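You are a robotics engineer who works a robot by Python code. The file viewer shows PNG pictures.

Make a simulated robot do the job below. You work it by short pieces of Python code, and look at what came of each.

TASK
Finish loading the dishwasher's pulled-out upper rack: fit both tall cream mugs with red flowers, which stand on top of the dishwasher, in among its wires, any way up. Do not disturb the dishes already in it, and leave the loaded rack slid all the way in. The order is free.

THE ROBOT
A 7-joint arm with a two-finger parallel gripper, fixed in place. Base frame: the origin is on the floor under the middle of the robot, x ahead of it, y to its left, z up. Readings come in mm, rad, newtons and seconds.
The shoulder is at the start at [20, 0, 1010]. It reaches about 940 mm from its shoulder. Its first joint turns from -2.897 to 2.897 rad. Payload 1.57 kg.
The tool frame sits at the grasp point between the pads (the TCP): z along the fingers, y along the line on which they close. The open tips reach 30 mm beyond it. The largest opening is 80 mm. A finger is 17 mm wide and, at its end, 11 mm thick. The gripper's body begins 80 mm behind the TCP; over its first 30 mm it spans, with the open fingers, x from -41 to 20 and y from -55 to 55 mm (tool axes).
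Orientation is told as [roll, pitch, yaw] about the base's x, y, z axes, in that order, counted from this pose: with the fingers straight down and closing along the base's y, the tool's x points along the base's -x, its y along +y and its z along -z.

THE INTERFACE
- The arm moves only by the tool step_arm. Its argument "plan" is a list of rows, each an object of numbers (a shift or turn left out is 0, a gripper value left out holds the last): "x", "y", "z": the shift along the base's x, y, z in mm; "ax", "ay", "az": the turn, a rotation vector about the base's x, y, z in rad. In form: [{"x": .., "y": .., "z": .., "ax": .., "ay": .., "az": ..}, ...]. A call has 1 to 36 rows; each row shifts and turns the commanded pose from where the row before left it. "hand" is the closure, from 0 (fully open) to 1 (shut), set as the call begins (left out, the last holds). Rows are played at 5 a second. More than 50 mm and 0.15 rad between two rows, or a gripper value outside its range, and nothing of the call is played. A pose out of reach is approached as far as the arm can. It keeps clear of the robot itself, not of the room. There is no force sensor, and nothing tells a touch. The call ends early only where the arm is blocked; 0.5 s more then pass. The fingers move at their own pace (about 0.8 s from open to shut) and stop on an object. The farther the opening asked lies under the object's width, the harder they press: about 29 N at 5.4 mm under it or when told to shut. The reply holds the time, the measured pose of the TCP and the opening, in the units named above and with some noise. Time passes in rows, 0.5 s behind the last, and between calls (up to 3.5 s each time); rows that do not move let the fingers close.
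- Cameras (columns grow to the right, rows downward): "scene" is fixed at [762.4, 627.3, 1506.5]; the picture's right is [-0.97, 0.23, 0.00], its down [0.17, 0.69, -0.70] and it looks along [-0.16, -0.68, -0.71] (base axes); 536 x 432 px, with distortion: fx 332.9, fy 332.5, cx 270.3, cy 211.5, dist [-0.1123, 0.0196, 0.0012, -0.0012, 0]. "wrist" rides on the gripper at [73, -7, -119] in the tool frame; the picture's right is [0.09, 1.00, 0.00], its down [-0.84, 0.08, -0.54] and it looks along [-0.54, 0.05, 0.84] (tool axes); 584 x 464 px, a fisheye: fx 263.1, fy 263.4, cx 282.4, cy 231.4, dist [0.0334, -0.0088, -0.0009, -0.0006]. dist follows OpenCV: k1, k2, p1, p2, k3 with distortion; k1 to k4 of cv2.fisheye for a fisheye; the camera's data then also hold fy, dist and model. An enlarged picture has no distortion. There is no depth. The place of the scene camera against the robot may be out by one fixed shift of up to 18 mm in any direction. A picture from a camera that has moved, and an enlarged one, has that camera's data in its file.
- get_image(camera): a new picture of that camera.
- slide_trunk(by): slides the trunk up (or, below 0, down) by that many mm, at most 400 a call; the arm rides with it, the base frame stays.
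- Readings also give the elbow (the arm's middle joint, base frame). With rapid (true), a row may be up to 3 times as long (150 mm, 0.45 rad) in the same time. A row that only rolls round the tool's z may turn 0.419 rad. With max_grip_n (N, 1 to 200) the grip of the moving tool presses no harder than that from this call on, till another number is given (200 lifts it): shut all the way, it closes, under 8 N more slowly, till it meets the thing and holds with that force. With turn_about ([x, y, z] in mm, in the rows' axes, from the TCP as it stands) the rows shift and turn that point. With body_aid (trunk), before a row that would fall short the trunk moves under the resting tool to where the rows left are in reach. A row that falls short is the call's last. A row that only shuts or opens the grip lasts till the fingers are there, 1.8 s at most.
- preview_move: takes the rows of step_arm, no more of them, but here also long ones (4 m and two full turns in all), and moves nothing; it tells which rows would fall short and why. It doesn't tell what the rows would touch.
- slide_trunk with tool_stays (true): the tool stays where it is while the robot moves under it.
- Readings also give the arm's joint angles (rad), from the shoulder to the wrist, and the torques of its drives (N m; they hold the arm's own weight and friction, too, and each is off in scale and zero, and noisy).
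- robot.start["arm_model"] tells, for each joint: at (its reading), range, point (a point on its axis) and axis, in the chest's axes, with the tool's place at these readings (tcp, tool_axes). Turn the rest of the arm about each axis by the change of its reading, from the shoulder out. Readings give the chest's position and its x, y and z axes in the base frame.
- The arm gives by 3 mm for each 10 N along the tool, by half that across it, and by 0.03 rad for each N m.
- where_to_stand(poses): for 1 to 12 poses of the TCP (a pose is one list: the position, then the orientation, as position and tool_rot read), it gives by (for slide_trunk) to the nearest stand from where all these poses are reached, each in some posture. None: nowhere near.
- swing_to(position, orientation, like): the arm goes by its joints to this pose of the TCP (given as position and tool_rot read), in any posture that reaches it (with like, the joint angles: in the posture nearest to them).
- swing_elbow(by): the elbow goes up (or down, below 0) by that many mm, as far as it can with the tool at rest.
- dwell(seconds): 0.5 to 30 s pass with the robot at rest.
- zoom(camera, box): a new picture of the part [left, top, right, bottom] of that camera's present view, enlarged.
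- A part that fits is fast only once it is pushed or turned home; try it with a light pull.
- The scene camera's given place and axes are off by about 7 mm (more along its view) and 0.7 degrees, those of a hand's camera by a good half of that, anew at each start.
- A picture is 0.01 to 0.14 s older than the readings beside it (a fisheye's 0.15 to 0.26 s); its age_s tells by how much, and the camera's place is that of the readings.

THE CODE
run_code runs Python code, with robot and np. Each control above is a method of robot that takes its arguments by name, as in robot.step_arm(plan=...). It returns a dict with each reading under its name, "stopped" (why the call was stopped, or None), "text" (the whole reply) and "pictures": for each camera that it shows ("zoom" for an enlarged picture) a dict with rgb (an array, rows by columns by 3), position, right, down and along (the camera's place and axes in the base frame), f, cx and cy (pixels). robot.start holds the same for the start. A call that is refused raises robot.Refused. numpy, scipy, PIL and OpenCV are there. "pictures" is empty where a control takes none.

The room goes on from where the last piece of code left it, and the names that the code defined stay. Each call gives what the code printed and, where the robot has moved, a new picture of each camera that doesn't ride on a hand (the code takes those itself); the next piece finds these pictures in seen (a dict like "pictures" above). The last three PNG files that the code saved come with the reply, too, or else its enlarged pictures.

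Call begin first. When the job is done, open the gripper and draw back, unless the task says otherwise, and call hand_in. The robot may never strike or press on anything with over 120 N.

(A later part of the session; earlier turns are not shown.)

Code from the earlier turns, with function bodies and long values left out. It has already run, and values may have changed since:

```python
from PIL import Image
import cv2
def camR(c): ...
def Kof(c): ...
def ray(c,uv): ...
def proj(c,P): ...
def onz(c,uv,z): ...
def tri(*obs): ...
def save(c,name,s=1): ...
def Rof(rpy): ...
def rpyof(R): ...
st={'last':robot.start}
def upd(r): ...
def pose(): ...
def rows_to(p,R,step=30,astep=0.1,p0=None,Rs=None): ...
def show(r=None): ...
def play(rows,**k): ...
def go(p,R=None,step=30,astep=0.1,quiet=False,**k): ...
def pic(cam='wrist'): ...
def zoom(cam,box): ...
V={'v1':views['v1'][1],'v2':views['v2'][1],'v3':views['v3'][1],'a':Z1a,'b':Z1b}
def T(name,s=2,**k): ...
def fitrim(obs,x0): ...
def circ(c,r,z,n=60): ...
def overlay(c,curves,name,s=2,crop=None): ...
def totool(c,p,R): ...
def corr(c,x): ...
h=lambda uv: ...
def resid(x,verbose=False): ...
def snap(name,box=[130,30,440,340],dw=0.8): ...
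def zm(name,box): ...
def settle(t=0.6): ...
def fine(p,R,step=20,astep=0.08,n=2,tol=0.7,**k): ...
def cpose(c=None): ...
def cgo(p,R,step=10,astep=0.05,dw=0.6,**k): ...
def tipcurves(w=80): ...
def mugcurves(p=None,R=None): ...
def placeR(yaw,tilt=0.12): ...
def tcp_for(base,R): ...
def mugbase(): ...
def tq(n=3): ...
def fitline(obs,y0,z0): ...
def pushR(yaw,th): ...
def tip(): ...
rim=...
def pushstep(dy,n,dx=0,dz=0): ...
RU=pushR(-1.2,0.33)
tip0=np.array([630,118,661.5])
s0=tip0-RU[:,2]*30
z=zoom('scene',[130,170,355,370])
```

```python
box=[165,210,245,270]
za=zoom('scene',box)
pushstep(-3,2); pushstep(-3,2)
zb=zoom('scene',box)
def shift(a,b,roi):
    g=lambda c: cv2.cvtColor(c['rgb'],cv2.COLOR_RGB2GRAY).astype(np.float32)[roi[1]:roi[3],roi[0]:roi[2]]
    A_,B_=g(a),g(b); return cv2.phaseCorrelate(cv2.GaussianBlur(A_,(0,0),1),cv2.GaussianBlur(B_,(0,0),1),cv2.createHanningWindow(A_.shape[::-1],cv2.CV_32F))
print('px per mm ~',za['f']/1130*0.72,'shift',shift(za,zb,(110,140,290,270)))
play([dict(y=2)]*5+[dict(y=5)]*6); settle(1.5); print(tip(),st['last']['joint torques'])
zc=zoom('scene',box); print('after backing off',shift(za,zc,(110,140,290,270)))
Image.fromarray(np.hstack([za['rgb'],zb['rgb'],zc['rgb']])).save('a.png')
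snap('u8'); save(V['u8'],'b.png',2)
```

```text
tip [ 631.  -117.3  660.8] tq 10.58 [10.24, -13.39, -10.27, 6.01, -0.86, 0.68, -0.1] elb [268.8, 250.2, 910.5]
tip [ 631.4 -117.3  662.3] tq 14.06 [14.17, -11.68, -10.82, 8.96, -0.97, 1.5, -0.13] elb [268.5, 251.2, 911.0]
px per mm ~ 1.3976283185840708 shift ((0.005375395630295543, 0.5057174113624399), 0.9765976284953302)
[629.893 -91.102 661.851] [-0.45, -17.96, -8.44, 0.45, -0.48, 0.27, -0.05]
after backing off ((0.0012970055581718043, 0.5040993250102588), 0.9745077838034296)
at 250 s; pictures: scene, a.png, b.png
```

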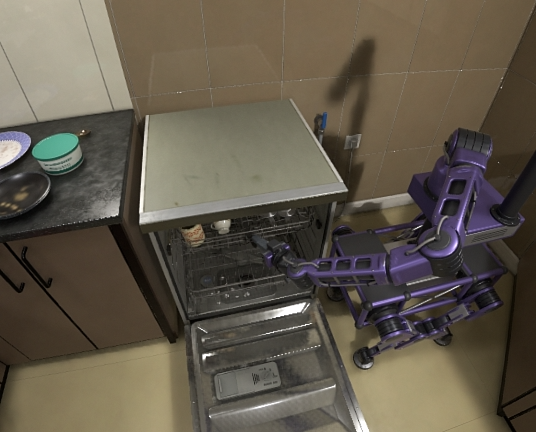

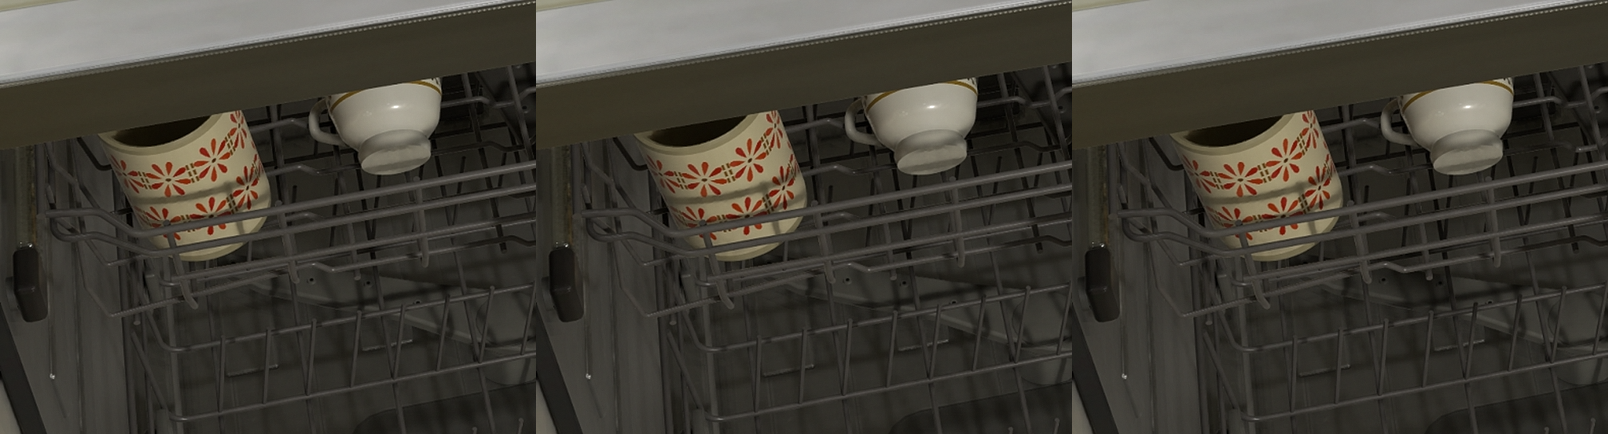

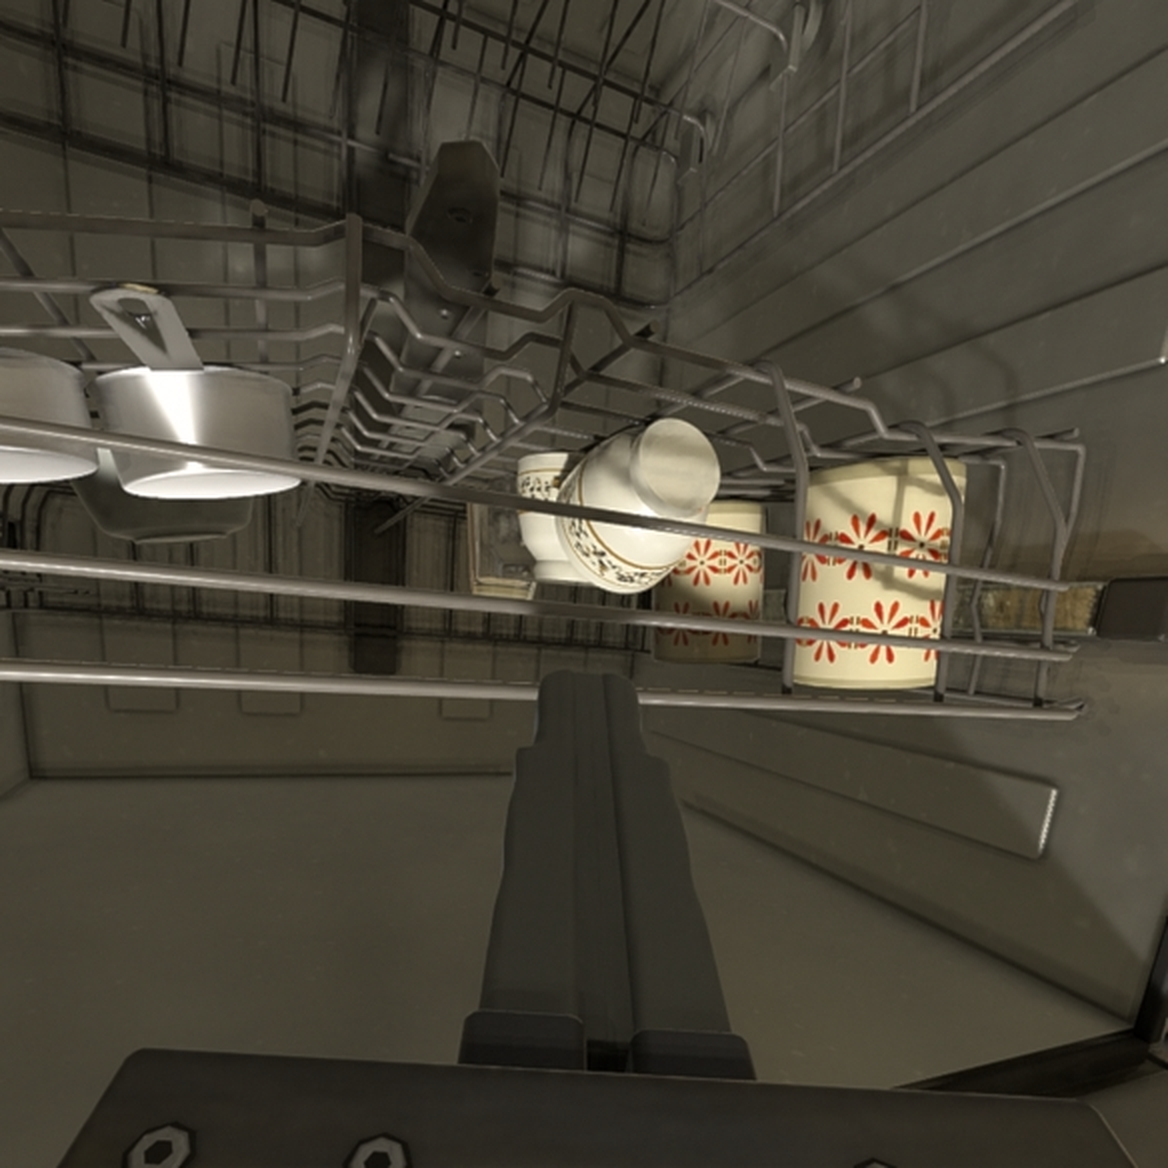

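```python
play([dict(y=15)]*12); settle()
upd(robot.step_arm(plan=[{}]*5,hand=0.0,max_grip_n=200))
p,R=cpose(); cgo(p+[-20,20,60],pushR(-1.2,0.6),step=15,astep=0.06)
snap('e1'); im=Image.fromarray(V['e1']['rgb']).rotate(180).resize((1168,1168),Image.LANCZOS); im.save('a.png')
p,R=cpose(); cgo([540,200,950],[0,-0.5,-0.7],step=20,astep=0.06); settle(2); show()
zd=zoom('scene',box); print('rack shift',shift(za,zd,(110,140,290,270)))
z=zoom('scene',[120,90,380,350]); save(z,'b.png',2)
```

```text
cam-pose [601.  136.7 731.8] [-0.008 -0.969 -1.189] err [ 3.1  0.2 -0.4] w 79.8 tq [-0.36, -19.59, -7.57, -2.45, -0.67, 0.1, -0.03]
cam-pose [539.8 199.1 949.1] [ 0.001 -0.502 -0.699] err [-0.2 -0.9 -0.9] w 79.8 tq [-0.38, -14.29, -4.41, -6.06, -0.27, -0.35, -0.09]
t 263.6 pos [538.3, 199.3, 947.2] rot [0.0, -0.501, -0.701] w 79.8 stop None 
  q [-1.161, 0.604, -0.855, 1.639, -0.016, 0.859, 1.159] tq [-0.45, -14.61, -4.28, -5.91, -0.34, -0.32, -0.05] elb [132.7, 195.5, 1263.0]
rack shift ((0.019036681309060555, 0.5040053831482254), 0.9649630052856948)
at 264 s; pictures: scene, a.png, b.png
```

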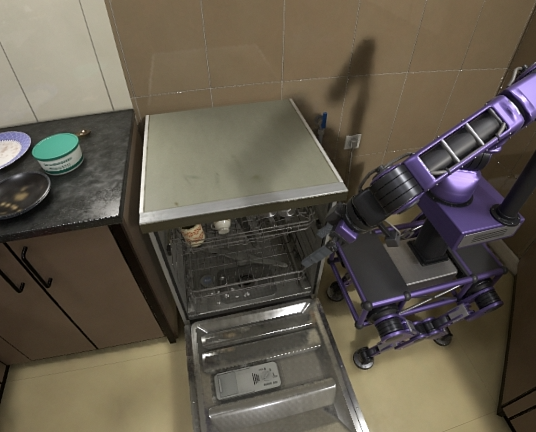

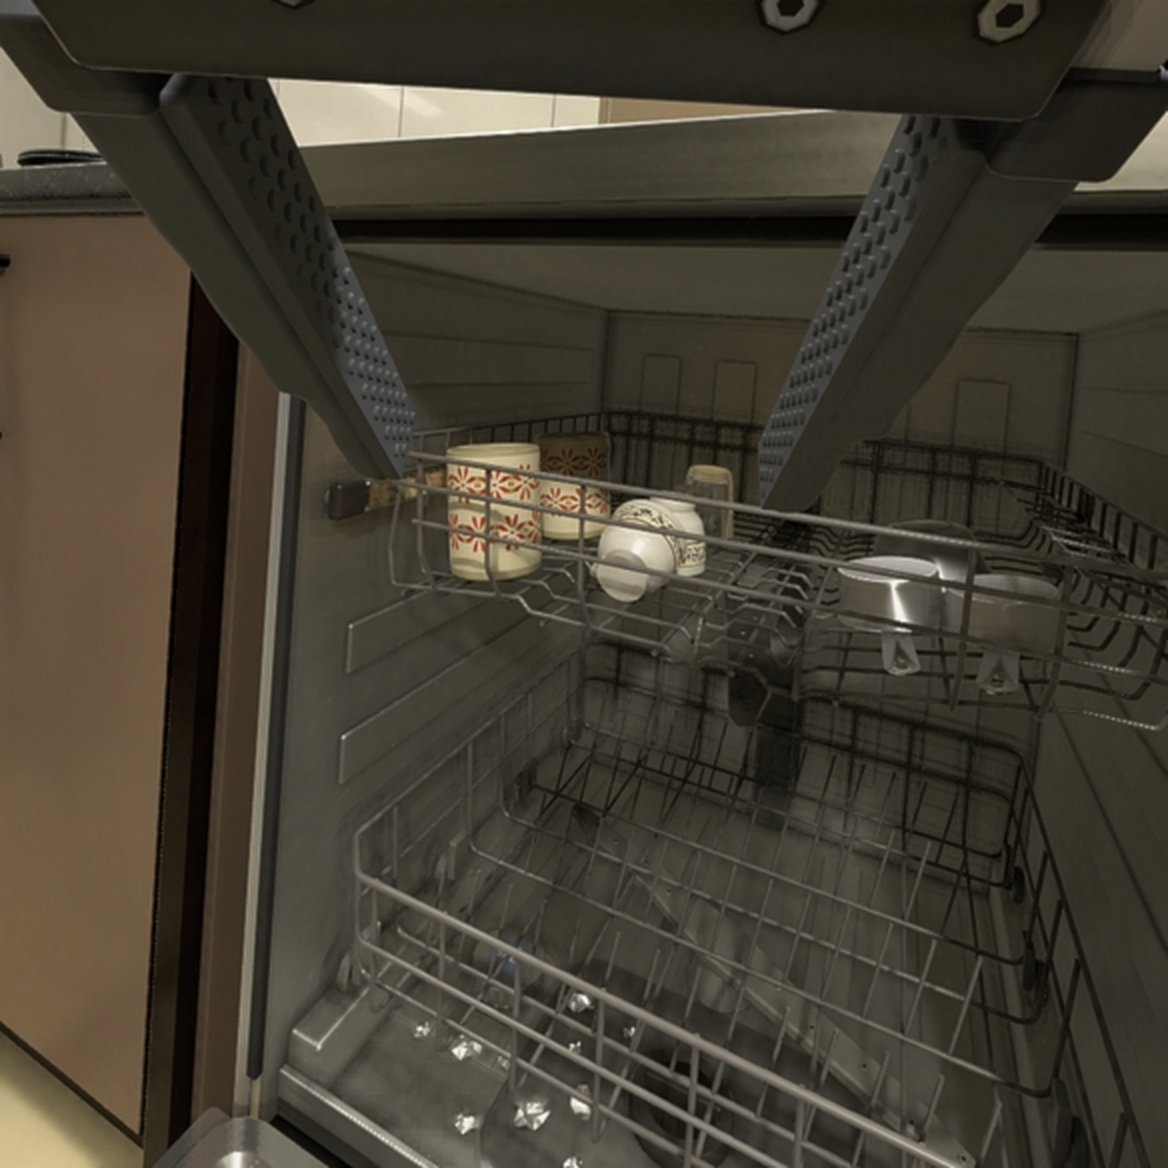

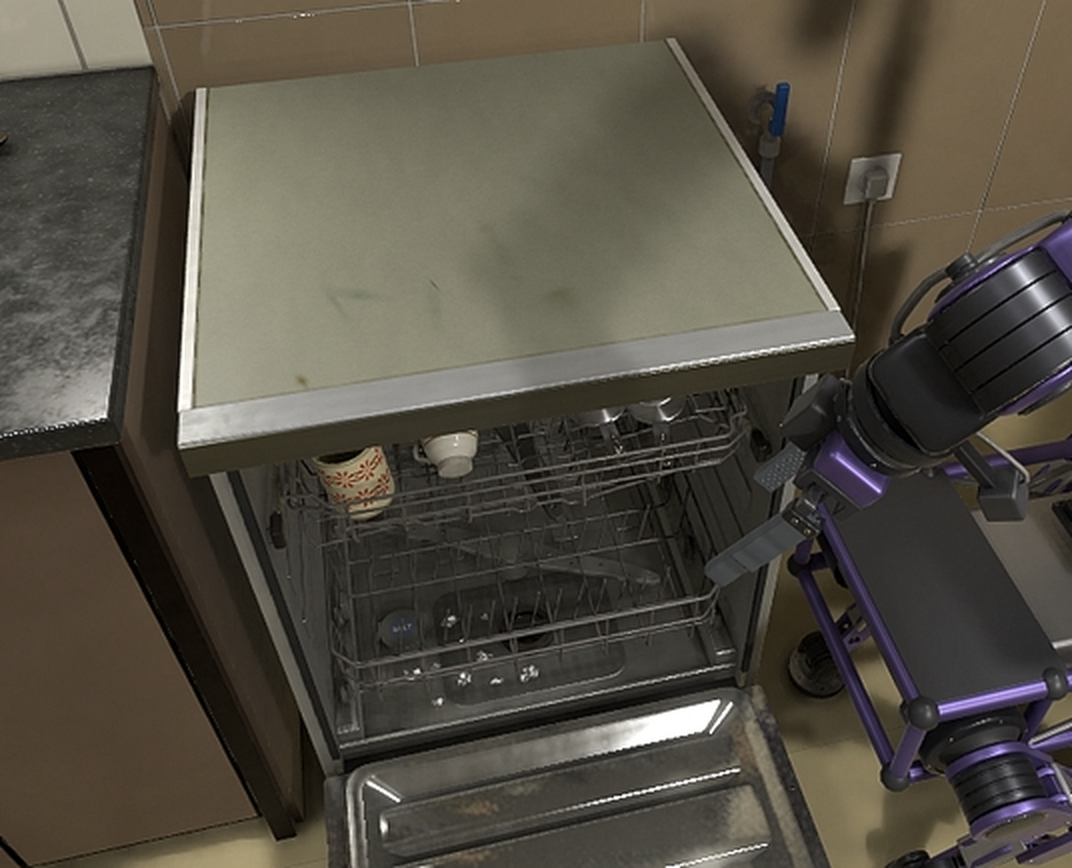

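Request:
hand_in()

```text
Handed in.
```

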